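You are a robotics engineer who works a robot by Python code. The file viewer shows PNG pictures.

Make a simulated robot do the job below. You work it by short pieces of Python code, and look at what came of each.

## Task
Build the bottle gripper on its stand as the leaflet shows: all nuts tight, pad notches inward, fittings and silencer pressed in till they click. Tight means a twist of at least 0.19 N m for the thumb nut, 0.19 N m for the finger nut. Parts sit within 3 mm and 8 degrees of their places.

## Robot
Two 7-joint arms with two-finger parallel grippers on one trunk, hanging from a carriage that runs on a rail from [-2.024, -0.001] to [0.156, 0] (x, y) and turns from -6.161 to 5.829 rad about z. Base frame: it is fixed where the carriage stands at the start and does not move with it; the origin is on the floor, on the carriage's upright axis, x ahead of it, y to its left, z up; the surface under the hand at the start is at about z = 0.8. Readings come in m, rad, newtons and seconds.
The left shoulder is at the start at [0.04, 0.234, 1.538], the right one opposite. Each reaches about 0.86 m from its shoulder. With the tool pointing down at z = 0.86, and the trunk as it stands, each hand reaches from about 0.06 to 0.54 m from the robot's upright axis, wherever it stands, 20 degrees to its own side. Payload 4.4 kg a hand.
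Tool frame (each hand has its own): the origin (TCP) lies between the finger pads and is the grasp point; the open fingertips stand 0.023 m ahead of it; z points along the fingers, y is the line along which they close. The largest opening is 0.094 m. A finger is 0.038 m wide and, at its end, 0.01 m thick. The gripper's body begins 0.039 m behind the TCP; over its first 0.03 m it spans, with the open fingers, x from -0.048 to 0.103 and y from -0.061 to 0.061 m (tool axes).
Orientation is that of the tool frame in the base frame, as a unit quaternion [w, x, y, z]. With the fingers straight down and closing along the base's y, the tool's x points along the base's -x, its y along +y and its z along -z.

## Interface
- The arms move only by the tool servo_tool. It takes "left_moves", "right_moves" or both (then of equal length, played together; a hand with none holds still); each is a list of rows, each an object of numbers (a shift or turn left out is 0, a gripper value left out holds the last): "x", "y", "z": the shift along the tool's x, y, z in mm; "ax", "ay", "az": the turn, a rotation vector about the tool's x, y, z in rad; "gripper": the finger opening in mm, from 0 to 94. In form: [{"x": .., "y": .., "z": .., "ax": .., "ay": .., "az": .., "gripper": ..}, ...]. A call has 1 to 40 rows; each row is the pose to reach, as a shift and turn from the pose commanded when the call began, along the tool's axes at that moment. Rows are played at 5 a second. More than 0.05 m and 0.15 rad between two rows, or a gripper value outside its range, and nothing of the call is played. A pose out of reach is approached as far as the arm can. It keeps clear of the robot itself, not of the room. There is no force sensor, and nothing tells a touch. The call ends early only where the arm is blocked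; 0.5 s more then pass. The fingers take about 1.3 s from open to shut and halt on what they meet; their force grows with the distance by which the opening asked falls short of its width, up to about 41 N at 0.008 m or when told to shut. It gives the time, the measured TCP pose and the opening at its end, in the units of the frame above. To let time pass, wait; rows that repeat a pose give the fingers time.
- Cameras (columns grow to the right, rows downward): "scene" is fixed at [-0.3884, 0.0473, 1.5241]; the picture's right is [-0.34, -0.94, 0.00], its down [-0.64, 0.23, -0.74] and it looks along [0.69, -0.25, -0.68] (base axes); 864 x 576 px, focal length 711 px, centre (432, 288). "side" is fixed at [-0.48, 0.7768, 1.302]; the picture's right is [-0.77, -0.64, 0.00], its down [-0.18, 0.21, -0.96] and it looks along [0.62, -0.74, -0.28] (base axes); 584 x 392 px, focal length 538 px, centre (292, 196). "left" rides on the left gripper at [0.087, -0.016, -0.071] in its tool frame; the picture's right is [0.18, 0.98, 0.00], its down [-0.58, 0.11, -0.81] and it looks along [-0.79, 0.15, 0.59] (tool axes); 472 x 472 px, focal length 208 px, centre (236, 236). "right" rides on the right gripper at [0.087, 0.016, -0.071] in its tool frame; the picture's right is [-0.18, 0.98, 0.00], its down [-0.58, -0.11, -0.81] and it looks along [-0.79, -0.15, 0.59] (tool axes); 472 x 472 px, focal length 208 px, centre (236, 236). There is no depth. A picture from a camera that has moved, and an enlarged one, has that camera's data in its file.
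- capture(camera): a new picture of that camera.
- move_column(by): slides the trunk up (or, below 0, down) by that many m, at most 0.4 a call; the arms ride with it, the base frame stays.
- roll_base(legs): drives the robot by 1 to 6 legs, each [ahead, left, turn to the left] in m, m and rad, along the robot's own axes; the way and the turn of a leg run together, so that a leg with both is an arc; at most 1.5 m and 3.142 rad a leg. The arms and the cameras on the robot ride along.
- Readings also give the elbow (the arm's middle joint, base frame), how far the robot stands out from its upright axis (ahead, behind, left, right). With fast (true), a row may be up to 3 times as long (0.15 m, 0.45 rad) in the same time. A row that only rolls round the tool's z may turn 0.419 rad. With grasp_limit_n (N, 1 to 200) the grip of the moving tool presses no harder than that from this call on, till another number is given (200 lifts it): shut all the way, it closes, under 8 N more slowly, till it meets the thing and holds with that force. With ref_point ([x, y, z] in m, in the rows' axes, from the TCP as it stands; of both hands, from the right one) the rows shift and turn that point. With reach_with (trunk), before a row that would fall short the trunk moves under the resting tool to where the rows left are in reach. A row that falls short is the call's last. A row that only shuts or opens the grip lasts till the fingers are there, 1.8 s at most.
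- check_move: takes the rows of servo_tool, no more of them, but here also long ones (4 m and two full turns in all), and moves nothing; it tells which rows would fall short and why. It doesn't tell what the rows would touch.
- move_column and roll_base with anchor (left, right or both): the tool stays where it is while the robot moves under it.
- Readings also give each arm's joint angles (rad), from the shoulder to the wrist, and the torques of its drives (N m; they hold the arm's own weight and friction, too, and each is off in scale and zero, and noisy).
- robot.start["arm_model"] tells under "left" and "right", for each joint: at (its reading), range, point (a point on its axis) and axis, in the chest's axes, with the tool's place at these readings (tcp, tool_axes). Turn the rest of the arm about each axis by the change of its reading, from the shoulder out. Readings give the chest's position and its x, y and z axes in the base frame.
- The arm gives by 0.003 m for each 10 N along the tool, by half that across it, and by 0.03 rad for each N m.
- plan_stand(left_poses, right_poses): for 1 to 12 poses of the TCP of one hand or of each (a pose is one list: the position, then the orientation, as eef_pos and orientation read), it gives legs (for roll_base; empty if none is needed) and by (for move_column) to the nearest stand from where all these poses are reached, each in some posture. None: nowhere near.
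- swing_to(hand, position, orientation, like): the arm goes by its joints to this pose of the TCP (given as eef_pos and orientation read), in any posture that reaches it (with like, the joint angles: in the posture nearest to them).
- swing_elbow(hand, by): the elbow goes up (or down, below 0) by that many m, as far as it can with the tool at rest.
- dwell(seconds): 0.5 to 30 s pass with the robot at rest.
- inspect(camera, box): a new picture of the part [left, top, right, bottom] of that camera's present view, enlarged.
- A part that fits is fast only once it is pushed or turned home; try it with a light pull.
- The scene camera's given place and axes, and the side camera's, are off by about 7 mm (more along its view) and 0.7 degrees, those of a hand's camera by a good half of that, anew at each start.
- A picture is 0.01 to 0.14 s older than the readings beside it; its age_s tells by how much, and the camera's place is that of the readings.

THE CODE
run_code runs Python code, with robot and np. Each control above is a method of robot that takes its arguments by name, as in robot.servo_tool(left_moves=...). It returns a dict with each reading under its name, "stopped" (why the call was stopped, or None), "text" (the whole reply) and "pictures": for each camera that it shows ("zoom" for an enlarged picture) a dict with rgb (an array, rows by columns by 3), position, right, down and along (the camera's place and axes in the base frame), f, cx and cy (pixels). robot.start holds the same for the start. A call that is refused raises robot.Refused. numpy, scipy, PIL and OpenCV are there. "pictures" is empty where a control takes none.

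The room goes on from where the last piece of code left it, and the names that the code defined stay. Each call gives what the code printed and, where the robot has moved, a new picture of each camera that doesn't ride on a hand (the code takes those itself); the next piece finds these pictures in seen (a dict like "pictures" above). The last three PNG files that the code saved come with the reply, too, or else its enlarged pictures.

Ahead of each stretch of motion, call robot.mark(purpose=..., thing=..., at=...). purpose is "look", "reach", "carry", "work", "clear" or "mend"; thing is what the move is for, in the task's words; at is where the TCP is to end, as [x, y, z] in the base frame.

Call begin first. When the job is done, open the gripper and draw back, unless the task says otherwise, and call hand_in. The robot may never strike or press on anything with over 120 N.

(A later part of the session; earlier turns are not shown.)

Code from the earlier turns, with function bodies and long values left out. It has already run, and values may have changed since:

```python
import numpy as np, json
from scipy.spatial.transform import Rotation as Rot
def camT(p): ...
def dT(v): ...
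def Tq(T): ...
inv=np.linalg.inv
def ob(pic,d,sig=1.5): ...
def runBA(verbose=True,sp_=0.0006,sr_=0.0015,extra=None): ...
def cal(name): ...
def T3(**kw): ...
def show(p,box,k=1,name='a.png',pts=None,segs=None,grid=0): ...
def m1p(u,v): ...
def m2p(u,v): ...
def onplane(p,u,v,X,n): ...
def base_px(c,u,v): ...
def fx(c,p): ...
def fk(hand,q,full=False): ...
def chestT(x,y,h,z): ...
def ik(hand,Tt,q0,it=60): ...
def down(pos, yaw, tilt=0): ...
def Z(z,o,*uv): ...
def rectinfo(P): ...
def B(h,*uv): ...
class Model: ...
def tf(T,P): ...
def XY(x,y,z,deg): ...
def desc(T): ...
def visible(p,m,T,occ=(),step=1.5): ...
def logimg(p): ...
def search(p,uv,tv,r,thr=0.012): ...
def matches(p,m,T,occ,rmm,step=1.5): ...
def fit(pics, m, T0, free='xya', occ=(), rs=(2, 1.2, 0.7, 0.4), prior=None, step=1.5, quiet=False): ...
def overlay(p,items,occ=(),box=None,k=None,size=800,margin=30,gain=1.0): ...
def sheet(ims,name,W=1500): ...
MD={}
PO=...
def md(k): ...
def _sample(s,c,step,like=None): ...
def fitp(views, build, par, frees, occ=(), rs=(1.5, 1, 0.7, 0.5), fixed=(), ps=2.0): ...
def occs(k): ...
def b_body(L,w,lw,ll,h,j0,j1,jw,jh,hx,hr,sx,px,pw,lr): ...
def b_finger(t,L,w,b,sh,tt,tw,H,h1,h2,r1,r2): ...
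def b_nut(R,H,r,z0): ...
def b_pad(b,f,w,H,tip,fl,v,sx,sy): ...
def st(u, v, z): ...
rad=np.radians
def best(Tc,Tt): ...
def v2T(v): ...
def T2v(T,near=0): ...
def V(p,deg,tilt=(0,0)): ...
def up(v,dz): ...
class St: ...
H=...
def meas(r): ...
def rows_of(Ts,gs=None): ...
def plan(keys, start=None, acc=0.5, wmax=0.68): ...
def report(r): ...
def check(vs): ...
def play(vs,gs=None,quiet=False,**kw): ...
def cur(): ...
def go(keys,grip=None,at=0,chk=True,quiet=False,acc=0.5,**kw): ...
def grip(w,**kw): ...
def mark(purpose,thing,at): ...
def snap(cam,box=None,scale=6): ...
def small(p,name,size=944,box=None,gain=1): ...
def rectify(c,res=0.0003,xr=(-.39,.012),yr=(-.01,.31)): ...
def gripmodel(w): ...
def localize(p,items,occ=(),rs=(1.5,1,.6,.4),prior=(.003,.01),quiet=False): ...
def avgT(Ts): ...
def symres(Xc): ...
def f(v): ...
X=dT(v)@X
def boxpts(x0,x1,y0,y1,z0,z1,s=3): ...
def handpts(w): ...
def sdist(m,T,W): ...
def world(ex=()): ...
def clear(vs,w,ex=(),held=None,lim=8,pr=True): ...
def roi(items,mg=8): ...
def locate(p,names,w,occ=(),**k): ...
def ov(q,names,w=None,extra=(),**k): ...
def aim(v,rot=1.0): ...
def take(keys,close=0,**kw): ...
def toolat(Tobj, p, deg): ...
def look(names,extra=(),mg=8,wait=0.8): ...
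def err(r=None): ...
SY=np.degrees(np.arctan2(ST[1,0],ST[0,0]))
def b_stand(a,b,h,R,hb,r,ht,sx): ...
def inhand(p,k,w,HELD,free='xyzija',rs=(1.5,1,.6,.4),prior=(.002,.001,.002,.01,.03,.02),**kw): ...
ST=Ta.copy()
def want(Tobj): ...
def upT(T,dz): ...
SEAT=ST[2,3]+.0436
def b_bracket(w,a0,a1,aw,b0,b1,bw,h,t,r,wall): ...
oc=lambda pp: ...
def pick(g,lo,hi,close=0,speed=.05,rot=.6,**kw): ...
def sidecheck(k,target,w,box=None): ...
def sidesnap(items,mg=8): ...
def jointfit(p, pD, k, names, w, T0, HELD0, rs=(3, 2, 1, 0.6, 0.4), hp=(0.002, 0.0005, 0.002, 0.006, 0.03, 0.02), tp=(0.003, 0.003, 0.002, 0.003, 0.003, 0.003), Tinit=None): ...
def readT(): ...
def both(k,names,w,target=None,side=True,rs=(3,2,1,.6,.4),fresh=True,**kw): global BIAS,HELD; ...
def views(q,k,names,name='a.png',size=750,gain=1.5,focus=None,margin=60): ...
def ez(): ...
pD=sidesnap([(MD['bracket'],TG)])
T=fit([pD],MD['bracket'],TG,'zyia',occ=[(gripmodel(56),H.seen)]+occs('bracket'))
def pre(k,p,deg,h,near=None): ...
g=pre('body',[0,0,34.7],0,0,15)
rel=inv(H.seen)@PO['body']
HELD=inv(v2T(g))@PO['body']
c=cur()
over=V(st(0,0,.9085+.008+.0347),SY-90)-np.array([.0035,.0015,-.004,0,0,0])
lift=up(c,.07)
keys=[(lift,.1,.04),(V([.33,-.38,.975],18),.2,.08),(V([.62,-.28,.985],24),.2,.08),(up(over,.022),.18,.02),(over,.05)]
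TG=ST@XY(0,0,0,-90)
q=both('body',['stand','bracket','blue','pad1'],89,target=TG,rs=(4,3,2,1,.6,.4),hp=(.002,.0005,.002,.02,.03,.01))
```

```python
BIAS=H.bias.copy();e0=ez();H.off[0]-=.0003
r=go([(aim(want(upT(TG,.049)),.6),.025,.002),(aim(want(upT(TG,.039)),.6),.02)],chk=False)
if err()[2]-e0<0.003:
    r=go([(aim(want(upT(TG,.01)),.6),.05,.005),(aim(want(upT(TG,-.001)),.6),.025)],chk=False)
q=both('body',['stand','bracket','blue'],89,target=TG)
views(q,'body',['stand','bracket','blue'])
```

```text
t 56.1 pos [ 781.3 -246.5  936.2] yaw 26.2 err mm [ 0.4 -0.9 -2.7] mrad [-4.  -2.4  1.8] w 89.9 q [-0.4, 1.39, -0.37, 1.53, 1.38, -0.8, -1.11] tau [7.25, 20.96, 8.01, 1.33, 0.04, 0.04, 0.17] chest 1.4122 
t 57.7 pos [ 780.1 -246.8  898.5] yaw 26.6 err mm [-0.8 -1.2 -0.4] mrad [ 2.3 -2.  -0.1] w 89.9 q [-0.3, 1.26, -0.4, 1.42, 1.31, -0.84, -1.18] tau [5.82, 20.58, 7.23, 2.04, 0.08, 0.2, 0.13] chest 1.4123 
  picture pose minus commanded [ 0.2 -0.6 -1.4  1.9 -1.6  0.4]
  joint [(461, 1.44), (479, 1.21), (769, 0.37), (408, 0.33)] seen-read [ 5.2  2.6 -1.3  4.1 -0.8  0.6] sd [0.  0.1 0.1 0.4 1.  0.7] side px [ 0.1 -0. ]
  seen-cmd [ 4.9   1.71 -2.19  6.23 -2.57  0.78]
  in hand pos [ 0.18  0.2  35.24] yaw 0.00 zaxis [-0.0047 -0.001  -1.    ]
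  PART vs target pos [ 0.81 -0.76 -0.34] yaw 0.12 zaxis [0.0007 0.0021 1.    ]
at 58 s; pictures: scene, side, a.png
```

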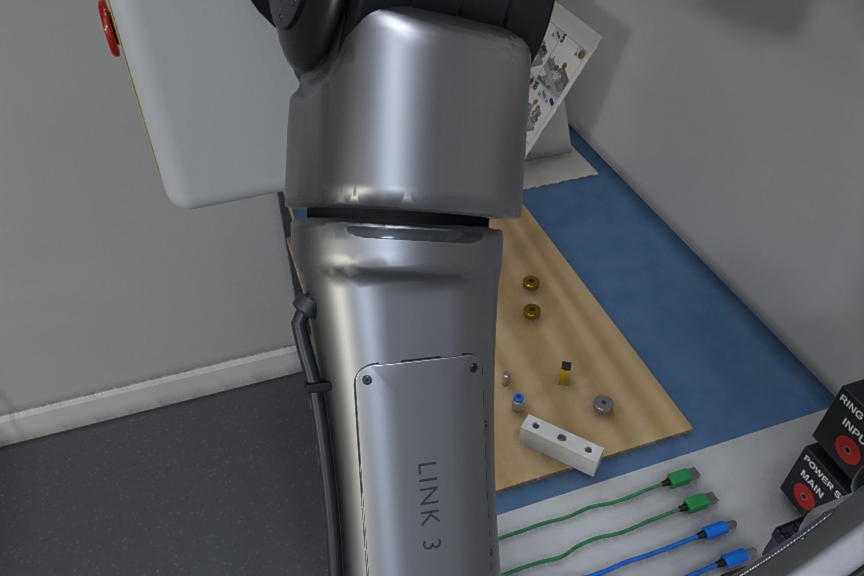

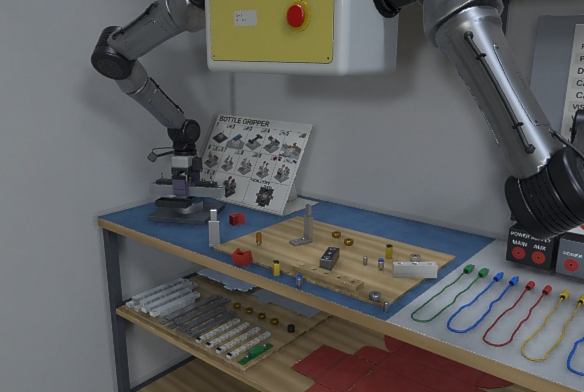

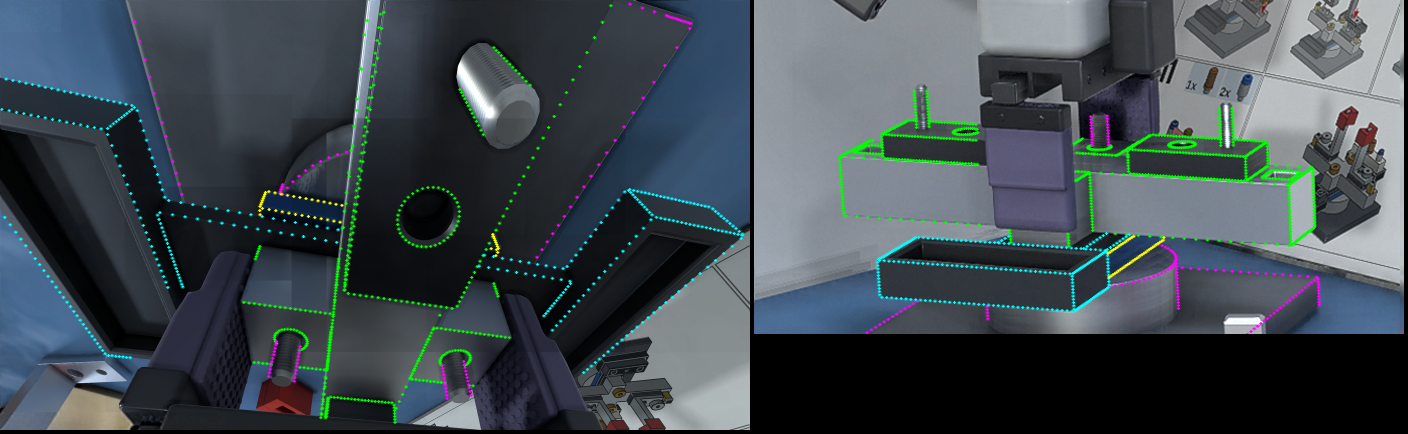

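```python
mark('clear','gripper body',up(cur(),.06))
r=grip(94)
PO['body']=TG@dT([.0004,-.0004,-.0003,0,0,.002])
H.off=np.array([.0022,.001,-.002,0,0,.002])
k='nutb2';YW=130
g=pre(k,[0,0,28.7],YW,0,YW)
keys=[(up(cur(),.07),.1,.025),(V([.5,-.27,.975],80),.23,.1),(aim(up(g,.085)),.23,.04),(aim(up(g,.022)),.1)]
clear(plan(keys)[4:],94);clear([up(g,.03),g],40)
mark('reach','thumb nut',g)
r=go(keys,grip=40,at=.35)
BIAS=np.array([.0015,.001,-.001,0,0,0])
q=both(None,['nutb2','nutb1'],40,rs=(4,3,2,1,.6,.4));print(desc(inv(H.seen)@PO[k]))
views(q,None,['nutb2','nutb1'],size=800)
```

```text
t 58.5 pos [ 780.9 -247.   897.3] yaw 26.6 err mm [ 0.  -1.4 -1.6] mrad [ 2.3 -2.  -0.1] w 94.0 q [-0.3, 1.25, -0.4, 1.42, 1.31, -0.84, -1.18] tau [5.98, 18.5, 6.51, 1.4, 0.19, -0.08, 0.08] chest 1.4122 
clearance {'finger1': (4.0, 'finger', 0.81)}
clearance {'nutb2': (7.5, 'finger', 0.67), 'board': (5.7, 'finger', 1.0)}
t 63.6 pos [ 244.2 -329.3  855.6] yaw 130.1 err mm [-0.7 -0.1 -1.3] mrad [ 1.7 -4.5  1.9] w 39.8 q [0.01, 0.16, -0.63, 1.69, 0.13, -1.59, 1.31] tau [7.98, -3.5, 1.26, 8.32, 0.09, 0.0, 0.13] chest 1.4123 
  picture pose minus commanded [-0.1  0.1 -2.2  0.7 -4.5  3. ]
  joint [(240, 0.55)] seen-read [ 1.   1.2 -0.7  0.6 -0.2 -0.5] sd [0.2 0.2 0.3 1.8 2.8 2.5] side px [0. 0.]
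  seen-cmd [ 0.58  1.21 -2.45  1.87 -4.65  1.92]
pos [-1.02  1.25 50.26] yaw 130.11 zaxis [-0.0036 -0.0029 -1.    ]
at 64 s; pictures: scene, side, a.png
```

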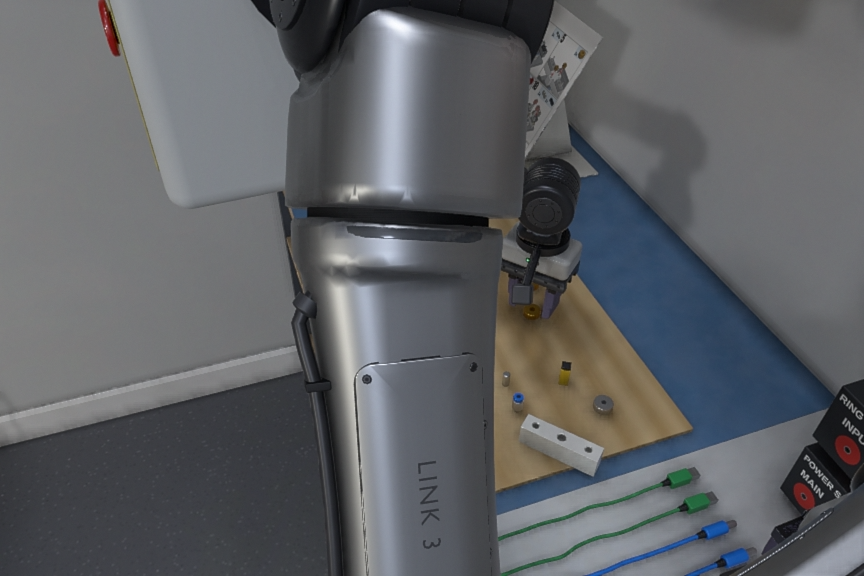

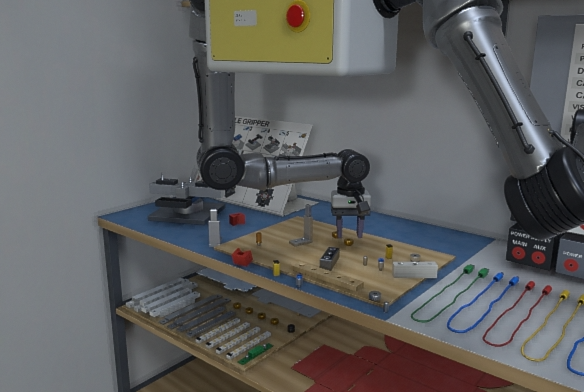

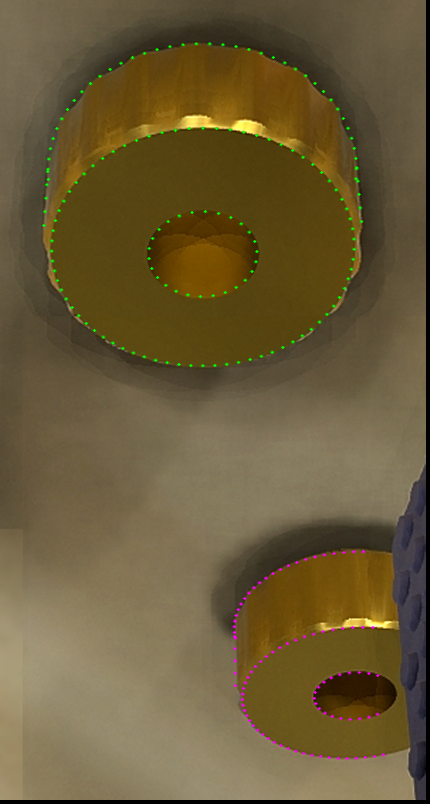

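```python
X[0,3]+=.0012
H.seen=camT(q)@inv(X);H.off=T2v(H.seen,H.yaw)-cur();print(np.round(H.off*1e3,1))
def safe(keys,w,ex=(),held=None,skip=0,mn=5,end=0):
    vs=plan(keys);vs=vs[skip:len(vs)-end];c=clear(vs,w,ex,held,lim=12)
    if any(v[0]<mn for v in c.values()): raise RuntimeError('too close')
r=pick(g,21,27,speed=.04)
HELD=inv(v2T(g))@PO[k]
ZBODY=PO['body'][2,3]+.030
TG=XY(*st(30,0,ZBODY),0)
over=V(st(30,0,.9085+.007+.0287),250)-np.array([.003,.002,-.003,0,0,0])
keys=[(up(cur(),.10),.15,.04),(V([.5,-.25,.97],185),.23,.1),(up(over,.025),.2,.02),(over,.05)]
safe(keys,25,[k],(md(k),HELD),skip=2,mn=4)
mark('carry','thumb nut',V(st(30,0,ZBODY+.0287),0))
r=go(keys)
BIAS=np.array([.003,.002,-.001,0,0,0])
NP=(.002,.0005,.002,.006,.03,.0001)
q=both(k,['stand','bracket','body'],25,target=TG,rs=(4,3,2,1,.6,.4),hp=NP)
views(q,k,['stand','bracket','body'])
```

```text
[ 1.4  0.3 -2.4  1.9 -4.7  1.9]
t 64.8 pos [ 246.4 -329.   834.3] yaw 130.1 err mm [ 0.7 -0.5 -1. ] mrad [ 2.8 -7.3  1. ] w 39.8 q [0.02, 0.17, -0.65, 1.61, 0.14, -1.52, 1.31] tau [8.25, -2.48, 1.65, 8.77, 0.21, -0.05, 0.09] chest 1.4131 
t 65.5 pos [ 246.4 -329.   834.2] yaw 130.1 err mm [ 0.7 -0.5 -1.1] mrad [ 2.8 -7.3  1. ] w 23.9 q [0.01, 0.17, -0.65, 1.61, 0.14, -1.52, 1.31] tau [8.33, -3.04, 1.45, 8.43, 0.14, 0.02, 0.14] chest 1.4131 
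clearance {}
t 70.2 pos [ 767.9 -217.9  945.4] yaw 250.0 err mm [-0.4  1.1 -1.8] mrad [0.9 0.  0. ] w 23.6 q [-0.2, 0.39, 0.78, 1.64, 0.43, -1.75, 2.08] tau [3.64, 12.7, 3.86, 7.88, 0.1, 0.11, 0.09] chest 1.4131 
  picture pose minus commanded [-0.4  0.4 -2.2 -0.8 -1.4  2.5]
  joint [(1060, 1.09), (110, 0.57)] seen-read [ 3.4  2.  -1.2  4.5  2.3 -2.9] sd [0.  0.1 0.1 0.4 0.8 0.7] side px [0. 0.]
  seen-cmd [ 3.04  2.78 -3.18  4.54  1.63 -1.64]
  in hand pos [ 0.12  0.31 28.61] yaw 130.00 zaxis [ 0.0083 -0.0078 -0.9999]
  PART vs target pos [-0.25  0.82 23.95] yaw 120.26 zaxis [ 0.0029 -0.0121  0.9999]
at 70 s; pictures: scene, side, a.png
```

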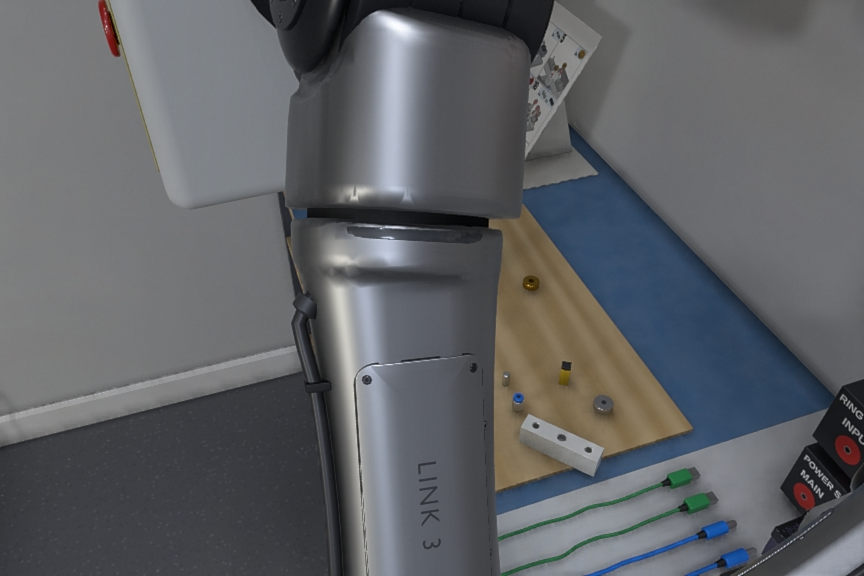

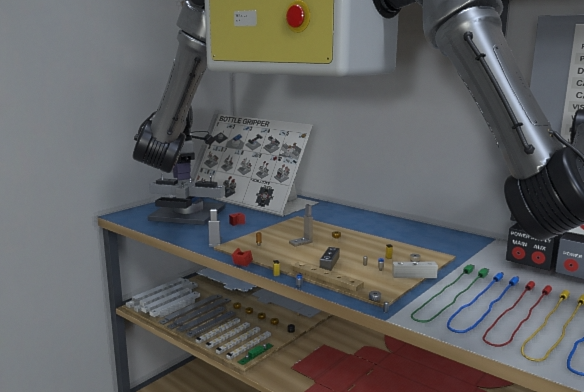

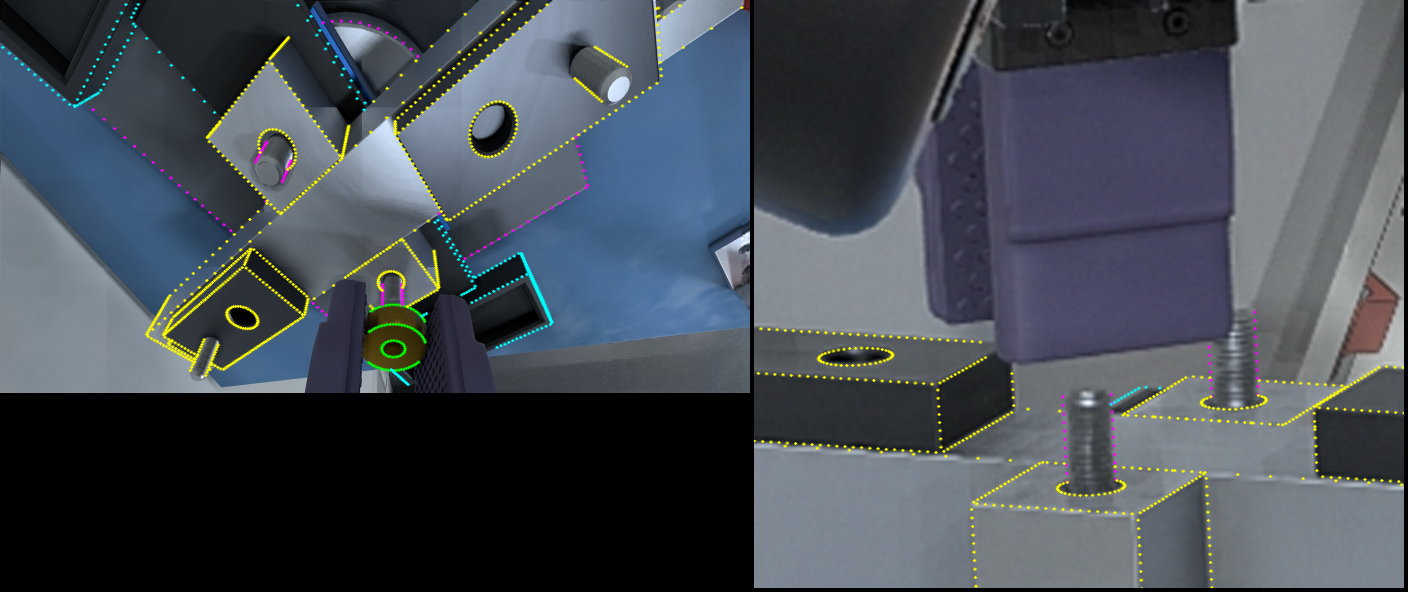

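```python
print(r['text'].split('left joints allow')[1].split('\n')[0],r['left_elbow'])
pD=sidesnap([(md(j),PO[j]) for j in('body','bracket')])
oc=[(gripmodel(25),H.seen),(md(k),PO[k])]
for j in('body','bracket'):
    T=fit([q,pD],md(j),PO[j],'xyza',occ=oc+[(md(i),PO[i]) for i in('stand','blue','bracket','body') if i!=j],rs=(.8,.5,.3));PO[j]=T;print(j,desc(inv(ST)@T))
studs=Model().cylinder(30,0,3.85,95,109,top=False,bottom=False).cylinder(-30,0,3.85,95,109,top=False,bottom=False).circle(30,0,110.3,2.8).circle(-30,0,110.3,2.8)
sheet([overlay(q,[(studs,ST),(md(k),PO[k])],occ=[(gripmodel(25),H.seen)],size=900,gain=1.5,margin=60)],'a.png')
vs=[cur()+np.array([0,0,0,a,0,0]) for a in np.r_[np.arange(.1,.85,.1),np.arange(.5,-5.1,-.3)]];print(check(vs))
```

```text
a turn about the tool's z of: [5.76, -2.443] [0.5456, 0.019, 1.0764]
  fit n [789, 1005] med px 0.55 inl 0.83 d [ 0.03 -0.03 -0.04  0.    0.   -0.94]
body pos [-0.43 -0.43 63.26] yaw -89.94 zaxis [0. 0. 1.]
  fit n [225, 249] med px 0.77 inl 0.88 d [-0.4  -0.53 -0.2   0.    0.   -1.9 ]
bracket pos [ 0.4   0.53 55.4 ] yaw 179.89 zaxis [0. 0. 1.]
left hand would fall short: row 22, 23 (row 22: joint 3, 7 at its end (1 is at the shoulder); short by 0.001 m and 0.297 rad; another posture of the arm reaches the last pose; with reach_with the robot looks for a place from which the rows are in reach)
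at 70 s; pictures: scene, side, a.png
```

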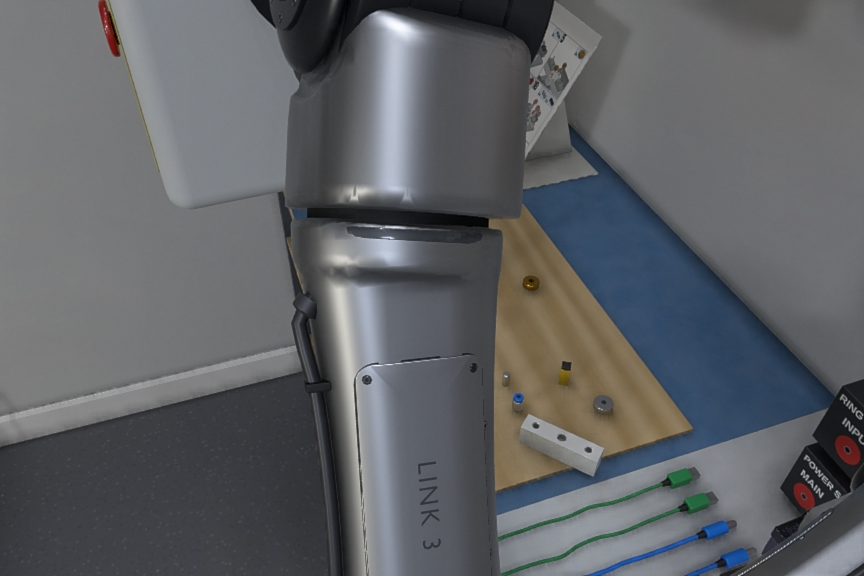

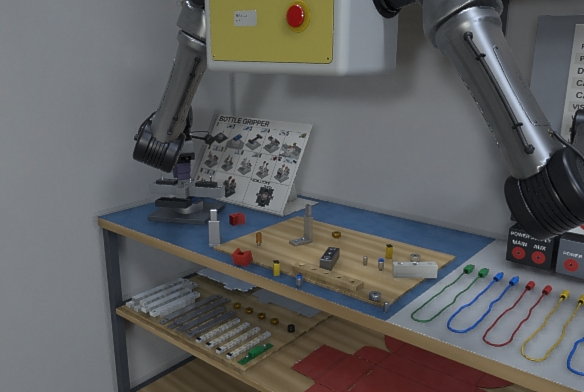

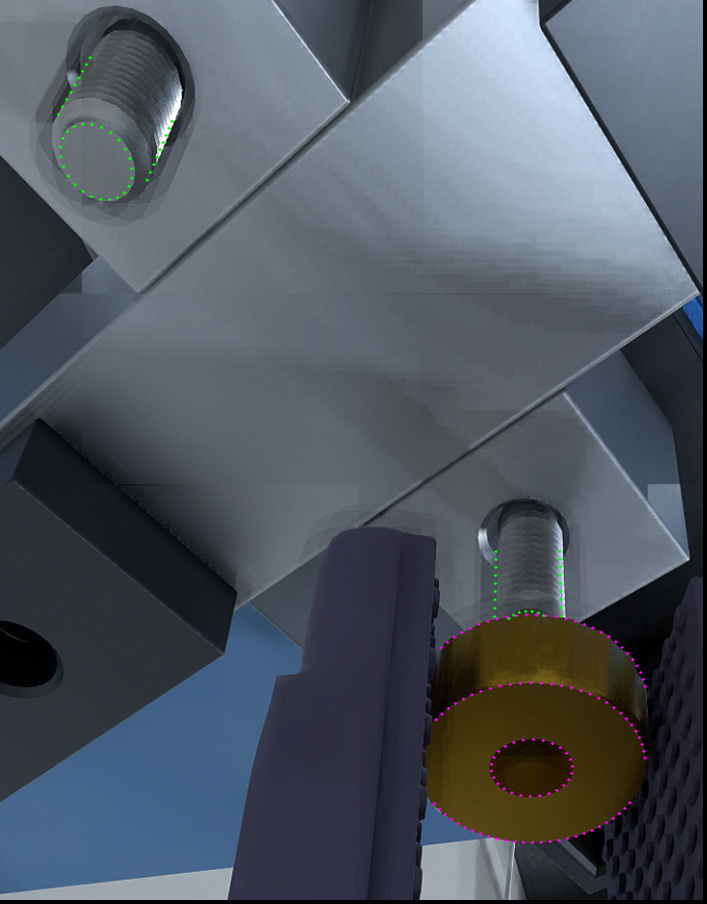

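```python
def rows_of(Ts,gs=None):
    I=inv(H.cmd);out=[];prev=np.zeros(3)
    for i,T in enumerate(Ts):
        D_=I@T;rv=Rot.from_matrix(D_[:3,:3]).as_rotvec();a=np.linalg.norm(rv)
        if a>1e-6: rv=min([rv*(1+2*np.pi*j/a) for j in(-1,0,1)],key=lambda c:np.linalg.norm(c-prev))
        prev=rv;vals=np.r_[D_[:3,3]*1e3,rv];vals[np.abs(vals)<1e-7]=0
        r=dict(zip(['x','y','z','ax','ay','az'],[float(a) for a in vals]))
        if gs is not None and gs[i] is not None: r['gripper']=float(gs[i])
        out.append(r)
    return out
ZBODY=PO['body'][2,3]+.030;TG=XY(*st(30,0,ZBODY),0)
HELD[:3,:3]=np.diag([1,-1,-1]);BIAS=H.bias.copy()
def axis_pose(TG,h,yaw=None):
    # tool straight down, held round part on the target's axis at height h
    v=V(TG[:3,3]+[0,0,h],np.degrees(H.yaw) if yaw is None else yaw);v[:3]-=v2T(v)[:3,:3]@HELD[:3,3];return v
H.off[1]-=.0003
r=go([(aim(axis_pose(TG,.019),.7),.02,.001),(aim(axis_pose(TG,.013),.7),.012)],chk=False)
q=both(k,['stand','bracket','body'],25,target=TG,hp=NP,side=False)
views(q,k,['stand','bracket','body'],focus=k,margin=250)
```

```text
t 71.3 pos [ 767.8 -220.2  933.6] yaw 249.9 err mm [-0.8 -0.7 -2.6] mrad [ 1.3  2.8 -0. ] w 23.6 q [-0.2, 0.39, 0.77, 1.61, 0.42, -1.72, 2.07] tau [4.86, 14.09, 3.96, 8.11, 0.01, 0.32, 0.13] chest 1.4131 
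  picture pose minus commanded [-0.1 -0.5 -0.9  1.7  1.   3.6]
  joint [(1137, 0.94), (109, 0.63)] seen-read [ 3.8  3.  -1.1  5.2  2.3 -2. ] sd [0.  0.  0.1 0.3 0.6 0.6] side px [0. 0.]
  seen-cmd [ 3.33  2.41 -2.83  6.65  4.22 -0.2 ]
  in hand pos [ 0.27  0.19 28.43] yaw 0.00 zaxis [ 0.0097 -0.0007 -1.    ]
  PART vs target pos [ 0.32 -0.17 13.52] yaw -109.80 zaxis [-0.0017 -0.0125  0.9999]
at 71 s; pictures: scene, side, a.png
```

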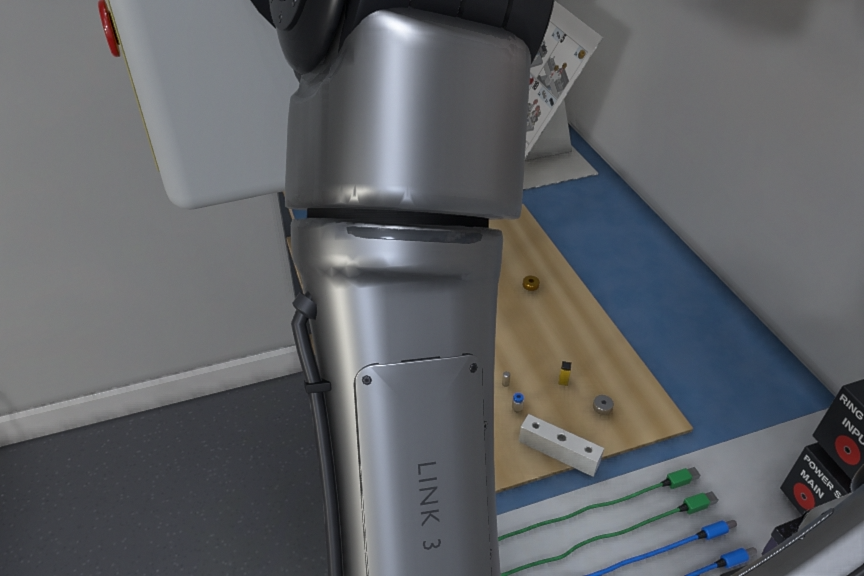

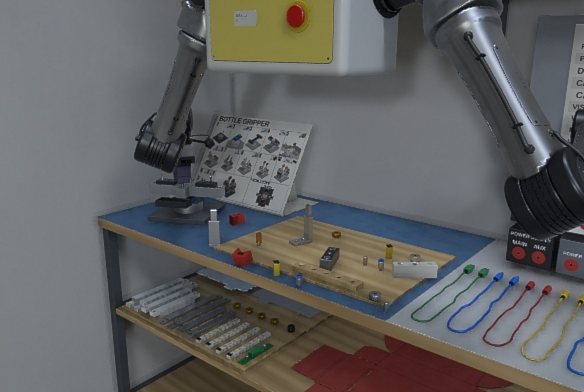

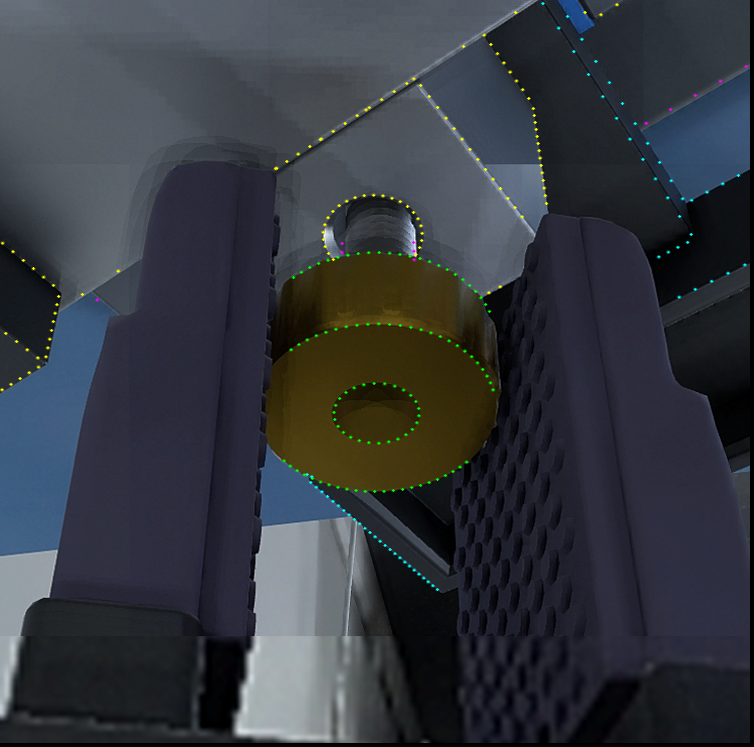

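```python
def wrench(r,r0):
    Tc=np.eye(4);Tc[:3,:3]=np.array(r['chest axes']).T;Tc[:3,3]=r['chest position']
    T,P,A=fk('left',r['left_joint angles'],True);J=np.r_[np.cross(A,T[:3,3]-P).T,A.T]
    dt=np.array(r['left_joint torques'])-np.array(r0['left_joint torques']);wg=1/np.array([.8,.8,.5,.5,.15,.15,.06])
    Am=np.r_[(J.T*wg[:,None]),np.diag([0,0,0,3,3,0])[3:5]];f=np.linalg.lstsq(Am,np.r_[-dt*wg,0,0],rcond=None)[0]
    R=Tc[:3,:3];return np.r_[R@f[:3],R@f[3:]]
r0=H.last
for h in(.009,.005,.001):
    r=go([(aim(axis_pose(TG,h),0)*[1,1,1,0,0,0]+cur()*[0,0,0,1,1,1],.012)],chk=False);F=wrench(r,r0);print('   force on hand',np.round(F,2))
    if F[2]>5 or err()[2]>-.0003: break
q=both(k,['stand','bracket','body'],25,target=TG,hp=NP,side=False)
views(q,k,['stand','bracket','body'],focus=k,margin=250,size=500)
```

```text
t 72.1 pos [ 768.7 -220.2  930.6] yaw 249.9 err mm [ 0.4 -1.  -1.1] mrad [ 1.3  1.1 -1.1] w 23.6 q [-0.2, 0.38, 0.77, 1.6, 0.42, -1.71, 2.07] tau [4.51, 12.96, 3.78, 7.88, 0.08, 0.15, 0.09] chest 1.4131 
   force on hand [ 1.24 -0.77  0.7   0.04  0.03  0.04]
t 72.9 pos [ 768.1 -219.9  925.9] yaw 250.0 err mm [-0.2 -0.7 -1.8] mrad [ 4.   2.3 -2.8] w 23.6 q [-0.2, 0.38, 0.76, 1.59, 0.41, -1.7, 2.07] tau [4.65, 12.14, 3.17, 8.11, 0.49, 0.06, 0.13] chest 1.4131 
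   force on hand [ 3.45 -0.1   0.52  0.12  0.02 -0.  ]
t 73.5 pos [ 768.1 -219.9  925.9] yaw 249.9 err mm [-0.2 -0.7  2.2] mrad [ 1.3  3.9 -1.6] w 23.6 q [-0.2, 0.38, 0.76, 1.59, 0.41, -1.7, 2.07] tau [3.6, 10.39, 2.83, 4.81, 0.03, 0.77, 0.07] chest 1.4133 
   force on hand [-2.31  1.5  11.97  0.1  -0.08  0.06]
  picture pose minus commanded [ 0.   0.2  2.9  1.3  0.3 -1.3]
  joint [(1087, 1.1), (109, 0.43)] seen-read [ 3.   2.6 -1.4  5.4  1.7 -1.6] sd [0.  0.  0.1 0.3 0.6 0.6] side px [0. 0.]
  seen-cmd [ 2.97  2.38  1.16  6.65  3.82 -3.1 ]
  in hand pos [ 0.42  0.15 28.37] yaw 0.00 zaxis [ 0.0114 -0.0011 -0.9999]
  PART vs target pos [-0.31 -0.1   5.06] yaw -109.80 zaxis [-0.0048 -0.0137  0.9999]
at 74 s; pictures: scene, side, a.png
```

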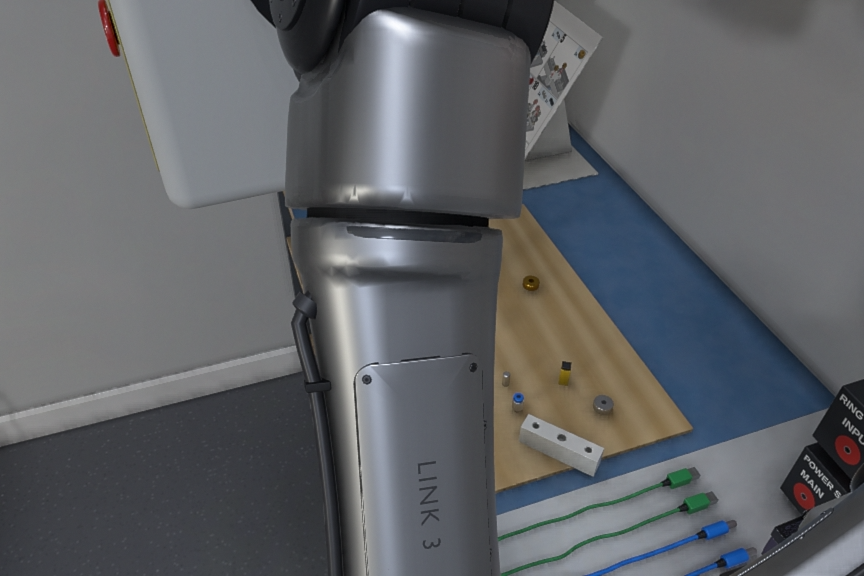

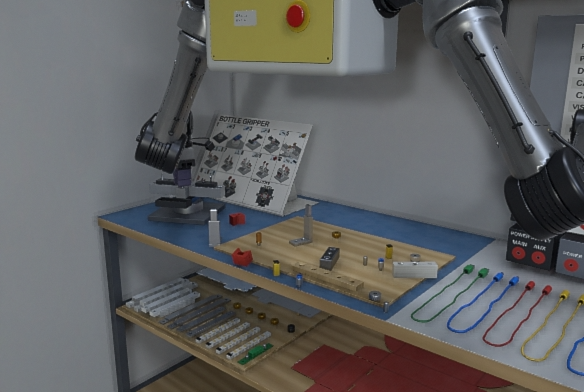

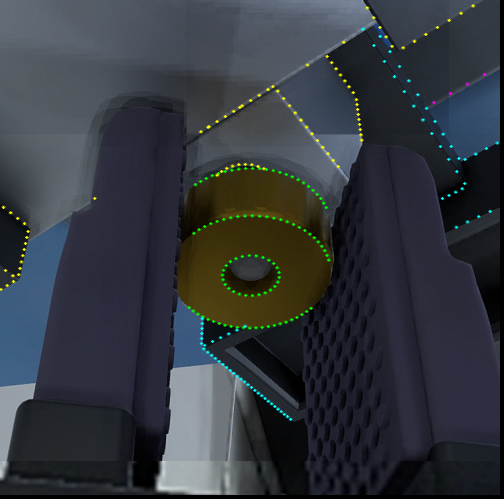

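```python
def rollrows(a,step=.41):
    n=int(np.ceil(abs(a)/step+ (0.9 if abs(a)>.5 else 0)));w=np.ones(n)
    if n>2: w[0]=w[-1]=.55
    c=np.cumsum(w)/w.sum()*a;assert abs(np.diff(np.r_[0,c])).max()<=.418;return c
def rollvs(a):
    out=[];y=H.yaw
    for b in rollrows(a): out.append(T2v(H.cmd@dT([0,0,0,0,0,-b]),y+b))
    return out
def roll(a,**kw): return play(rollvs(a),**kw)
mark('work','thumb nut',cur())
print(check(rollvs(-4.6)))
r=roll(-4.6);print(np.round(wrench(r,r0),2))
q=both(k,['stand','bracket','body'],25,target=TG,hp=NP,side=False)
views(q,k,['stand','bracket','body'],focus=k,margin=300,size=600)
```

```text
every row is in reach
t 76.5 pos [ 767.3 -219.3  925.3] yaw -13.6 err mm [-1.  -0.1  1.6] mrad [ 3.3 -0.6  1.1] w 23.6 q [-0.66, 1.2, 0.03, 1.59, 1.2, -0.94, -1.84] tau [3.55, 14.07, 6.39, 2.11, 0.0, 0.96, 0.07] chest 1.4131 
[-13.33   0.57   5.08   0.46  -1.54  -0.01]
  picture pose minus commanded [-0.2  0.5  0.6  4.4 -0.8  1.9]
  joint [(960, 1.1), (109, 0.44)] seen-read [ 3.2  2.2 -1.1  6.4  1.1  3.1] sd [0.  0.  0.1 0.3 0.5 0.7] side px [0. 0.]
  seen-cmd [ 2.65  2.43  0.02 10.23  0.39  4.56]
  in hand pos [ 0.54  0.13 28.18] yaw -0.00 zaxis [ 0.0034 -0.001  -1.    ]
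  PART vs target pos [-0.07 -0.06  4.09] yaw -13.16 zaxis [0.0092 0.001  1.    ]
at 77 s; pictures: scene, side, a.png
```

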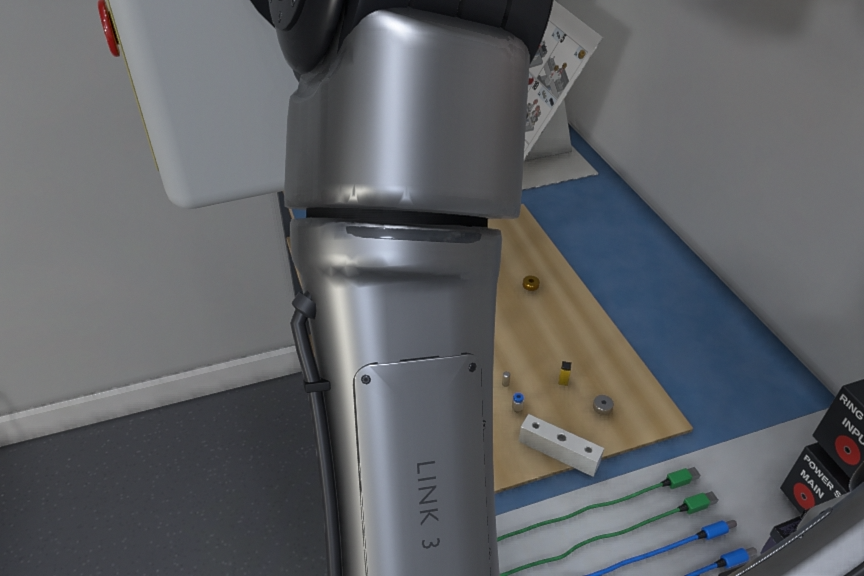

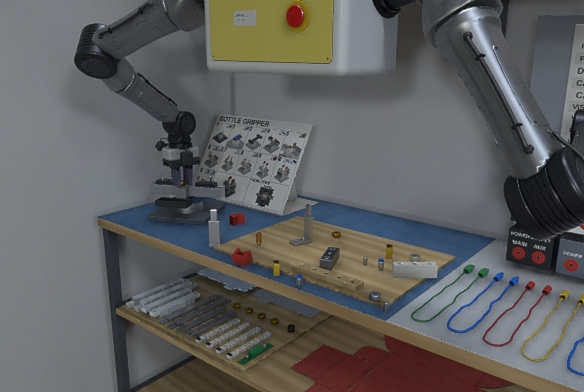

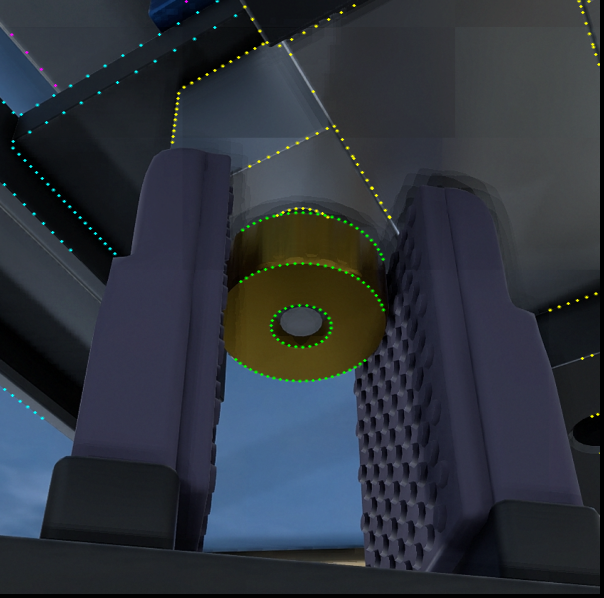

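```python
print(check(rollvs(-.8)+[T2v(H.cmd@dT([0,0,0,0,0,-b]),H.yaw+b) for b in np.arange(-.4,5.3,.4)]))
r=roll(-.8)
def back(a,w=32,**kw):
    vs=rollvs(a);return play([cur()]+vs,[w]+[None]*len(vs),**kw)
def stroke(a,**kw):
    vs=rollvs(-a);return play([cur()]+vs,[0]+[None]*len(vs),**kw)
TURN=5.4
r=back(6.0);print(r['left_elbow'])
q=both(None,['stand','bracket','body'],32);PO[k]=upT(TG,.0039)
T=fit([q],md(k),PO[k],'z',occ=[(gripmodel(32),H.seen)],rs=(1,.5,.3));print(desc(inv(TG)@T),desc(inv(H.seen)@T))
views(q,None,[k,'stand','bracket','body'],focus=k,margin=300,size=600)
```

```text
every row is in reach
t 77.6 pos [ 767.4 -219.3  925.1] yaw -59.6 err mm [-0.9 -0.1  1.4] mrad [-0.2  0.4  1.6] w 23.6 q [-0.65, 1.29, -0.08, 1.59, 1.26, -0.85, -2.6] tau [4.2, 14.29, 5.46, 0.78, -0.11, 0.57, 0.12] chest 1.4129 
t 81.7 pos [ 767.1 -219.4  921.9] yaw 284.5 err mm [-1.2 -0.2 -1.8] mrad [ 6.  -6.8  5. ] w 31.8 q [-0.1, 0.29, 0.87, 1.58, 0.27, -1.74, 2.52] tau [5.23, 12.47, 2.39, 8.03, 0.22, -0.05, 0.1] chest 1.4131 
[0.5129, -0.0111, 1.0589]
  picture pose minus commanded [-0.7 -0.5 -1.6  4.4 -6.5  5.3]
  joint [(1033, 1.31)] seen-read [ 3.3  2.6 -1.3 -0.6  5.5 -4.5] sd [0.  0.  0.1 0.3 0.7 0.6] side px [0. 0.]
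  seen-cmd [ 2.31  2.31 -2.98  4.62 -1.14  0.7 ]
  fit n [148] med px 1.56 inl 0.48 d [0.   0.   0.08 0.   0.   0.  ]
pos [0.   0.   3.98] yaw 0.00 zaxis [0. 0. 1.] pos [ 0.23 -0.76 25.3 ] yaw -75.54 zaxis [ 0.0017  0.0024 -1.    ]
at 82 s; pictures: scene, side, a.png
```

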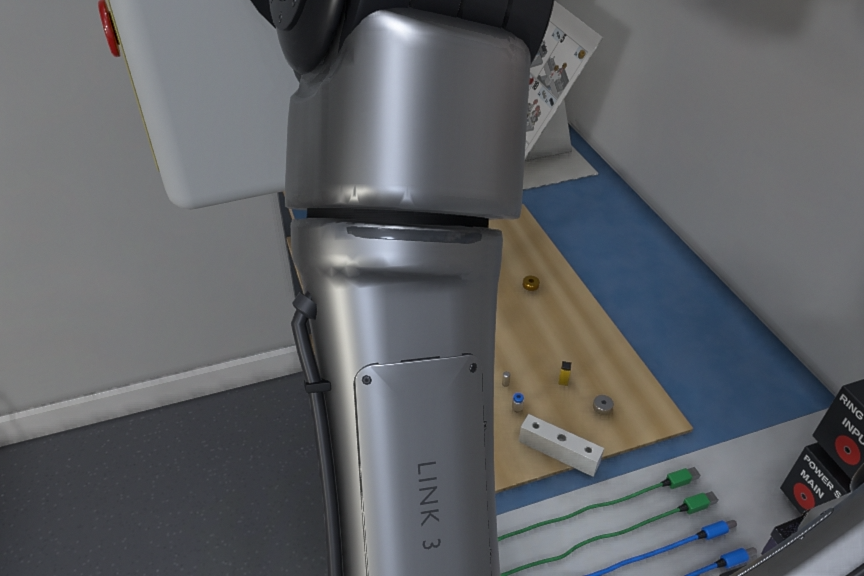

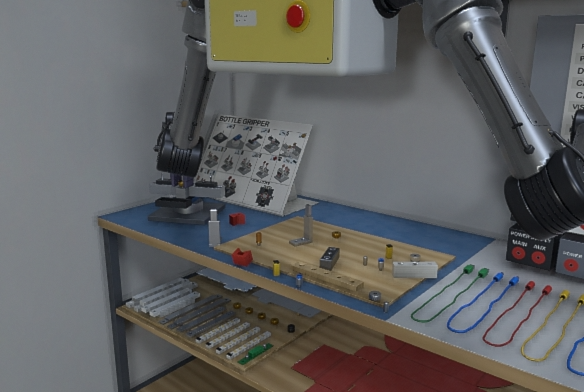

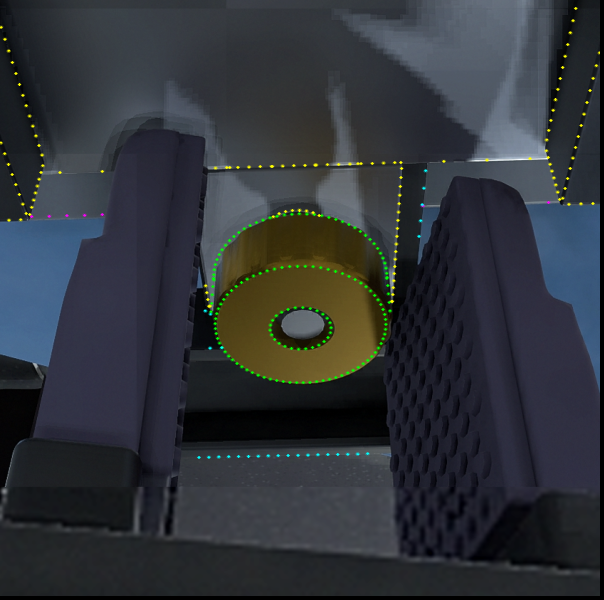

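```python
r=stroke(6.0,grasp_limit_n=20);TURN+=6
r=back(6.0)
r=stroke(6.0);TURN+=6
r=back(6.0)
def nuth(k,TG,h,w=32,names=['stand','bracket','body']):
    PO[k]=upT(TG,h);H.p=look([k]+names);H.pD=None;q=both(None,names,w,fresh=False,rs=(2,1,.6,.4))
    T=fit([q],md(k),PO[k],'z',occ=[(gripmodel(w),H.seen)],rs=(1.5,1,.5,.3),quiet=True);PO[k]=T;h=(inv(TG)@T)[2,3];print('  nut height %.2f'%(h*1e3),' in tool',np.round((inv(H.seen)@T)[:3,3]*1e3,1));return q,h
q,h=nuth(k,TG,.0016);print(TURN)
views(q,None,[k,'stand','bracket','body'],focus=k,margin=200,size=500)
```

```text
t 86.3 pos [ 768.2 -218.7  920.9] yaw -59.5 err mm [-0.1  0.5 -2.8] mrad [1.6 1.4 3.3] w 22.5 q [-0.63, 1.28, -0.09, 1.57, 1.26, -0.85, -2.6] tau [4.39, 16.17, 6.85, 2.15, 0.28, -0.22, 0.15] chest 1.4129 
t 90.8 pos [ 769.9 -220.6  922. ] yaw 284.5 err mm [ 1.6 -1.4 -1.7] mrad [ 6.  -4.8  0.9] w 31.3 q [-0.1, 0.3, 0.87, 1.58, 0.28, -1.73, 2.54] tau [4.48, 12.7, 2.26, 8.56, 0.18, 0.12, 0.09] chest 1.4139 
t 95.3 pos [ 768.  -218.5  919.7] yaw -59.5 err mm [-0.3  0.7 -4. ] mrad [ 1.6 -0.6 -0.2] w 23.8 q [-0.63, 1.29, -0.1, 1.58, 1.26, -0.84, -2.6] tau [4.69, 17.15, 6.26, 2.64, 0.28, -0.1, 0.17] chest 1.4127 
t 99.3 pos [ 767.4 -220.6  920.3] yaw 284.3 err mm [-0.9 -1.4 -3.4] mrad [ 1.7 -3.9  5.3] w 31.7 q [-0.12, 0.31, 0.85, 1.58, 0.3, -1.73, 2.55] tau [4.2, 12.91, 2.56, 8.08, 0.07, 0.1, 0.12] chest 1.4127 
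  picture pose minus commanded [-0.9  0.3 -2.7  3.1 -3.5  6.1]
  joint [(1028, 1.18)] seen-read [ 3.5  2.6  0.  -3.6 -2.1 -0.1] sd [0.  0.  0.1 0.3 0.7 0.6] side px [0. 0.]
  seen-cmd [ 2.65  2.02 -3.   -1.22 -5.82  5.6 ]
  nut height 1.62  in tool [-0.2 -0.7 27.6]
17.4
at 99 s; pictures: scene, side, a.png
```

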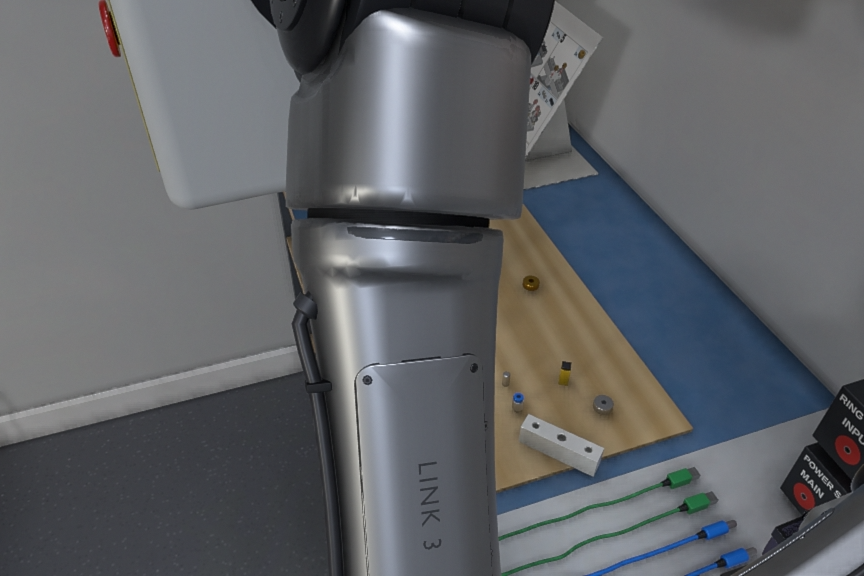

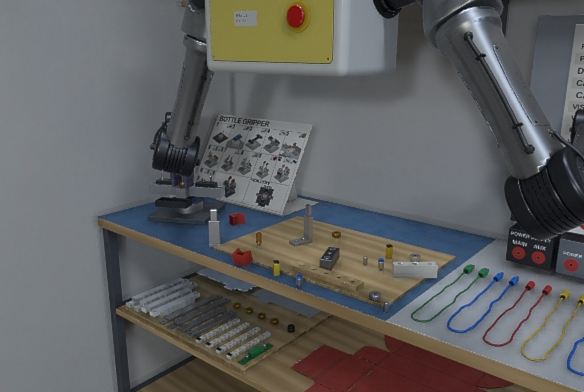

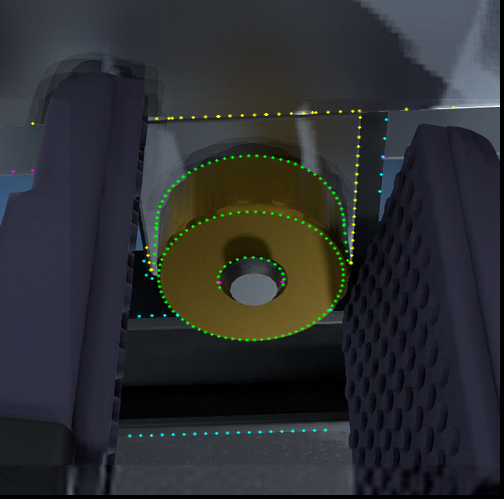

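```python
def t7(r=None): return (r or H.last)['left_joint torques'][6]
r=stroke(6.0);TURN+=6
if t7()>0:
    r=back(4.2)
    r=stroke(1.2);TURN+=1.2
    for i in range(7):
        if .13-t7()>.3: break
        r=roll(-.4);TURN+=.4
print(TURN)
q,h=nuth(k,TG,.0002,24)
views(q,None,[k,'stand','bracket','body'],focus=k,margin=200,size=500)
```

```text
t 103.8 pos [ 767.7 -218.2  919.9] yaw -59.7 err mm [-0.6  1.  -3.8] mrad [-2.9  0.4  1.6] w 22.6 q [-0.62, 1.29, -0.13, 1.57, 1.27, -0.83, -2.6] tau [4.96, 17.63, 7.18, 2.88, 0.37, -0.15, 0.13] chest 1.4130 
t 107.7 pos [ 767.5 -220.7  921.2] yaw 181.1 err mm [-0.8 -1.5 -2.5] mrad [ 1.4 -4.9  0.8] w 31.6 q [-0.42, 0.65, 0.48, 1.58, 0.76, -1.47, 1.18] tau [2.94, 14.8, 6.19, 6.13, 0.1, -0.08, 0.16] chest 1.4132 
t 110.0 pos [ 768.6 -220.4  920.5] yaw 112.4 err mm [ 0.3 -1.2 -3.2] mrad [2.1 0.6 1.6] w 24.2 q [-0.55, 0.87, 0.3, 1.57, 0.96, -1.26, 0.16] tau [3.27, 15.66, 7.22, 6.09, 0.5, 0.18, 0.11] chest 1.4131 
t 110.9 pos [ 768.4 -220.4  920.5] yaw 89.5 err mm [ 0.1 -1.2 -3.2] mrad [ 2.2 -0.3  0.3] w 24.2 q [-0.58, 0.94, 0.24, 1.57, 1.02, -1.2, -0.19] tau [3.47, 15.32, 8.03, 5.05, 0.13, -0.18, 0.2] chest 1.4132 
t 111.6 pos [ 768.2 -220.7  920.6] yaw 66.3 err mm [-0.1 -1.5 -3.1] mrad [-2.4  0.6  3.3] w 23.5 q [-0.6, 1.01, 0.18, 1.57, 1.07, -1.13, -0.55] tau [2.81, 16.08, 7.52, 4.17, 0.15, -0.05, 0.1] chest 1.4132 
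t 112.5 pos [ 765.7 -219.5  921.3] yaw 43.9 err mm [-2.6 -0.3 -2.4] mrad [6.8 1.5 3.3] w 22.5 q [-0.62, 1.08, 0.13, 1.57, 1.12, -1.06, -0.91] tau [3.45, 16.33, 8.91, 3.43, -0.32, 0.24, 0.08] chest 1.4132 
t 113.1 pos [ 768.3 -219.1  921.1] yaw 21.0 err mm [ 0.   0.1 -2.6] mrad [6.  0.8 0.8] w 23.6 q [-0.64, 1.14, 0.07, 1.57, 1.16, -1.0, -1.27] tau [4.23, 16.61, 7.5, 3.81, -0.07, 0.19, -0.15] chest 1.4132 
t 113.8 pos [ 768.1 -219.2  921.6] yaw -2.3 err mm [-0.2  0.  -2.1] mrad [-0.1 -6.8  1. ] w 23.8 q [-0.65, 1.2, 0.02, 1.58, 1.2, -0.93, -1.65] tau [4.07, 15.78, 7.51, 2.9, 0.33, -0.03, 0.07] chest 1.4132 
t 114.5 pos [ 768.4 -219.4  921.4] yaw -24.7 err mm [ 0.1 -0.2 -2.3] mrad [ 8.6 -3.9  4. ] w 23.7 q [-0.65, 1.24, -0.03, 1.58, 1.23, -0.89, -2.02] tau [3.55, 16.32, 6.96, 2.94, 0.25, -0.12, -0.12] chest 1.4126 
t 115.2 pos [ 767.5 -220.7  920.7] yaw -48.1 err mm [-0.8 -1.5 -3. ] mrad [ 1.2 -3.3 -1.3] w 23.6 q [-0.65, 1.29, -0.09, 1.58, 1.25, -0.84, -2.4] tau [3.79, 16.25, 7.12, 2.11, 0.14, -0.19, 0.12] chest 1.4126 
27.399999999999988
  picture pose minus commanded [ 1.7 -0.5 -2.4  0.2 -3.7 -1.9]
  joint [(1040, 1.02)] seen-read [ 2.8  3.   0.1  4.  -0.4 -1.7] sd [0.  0.  0.  0.3 0.7 0.6] side px [0. 0.]
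  seen-cmd [ 3.34  2.01 -2.62  4.73 -3.95 -3.29]
  nut height 0.14  in tool [-0.5  0.  29.5]
at 115 s; pictures: scene, side, a.png
```

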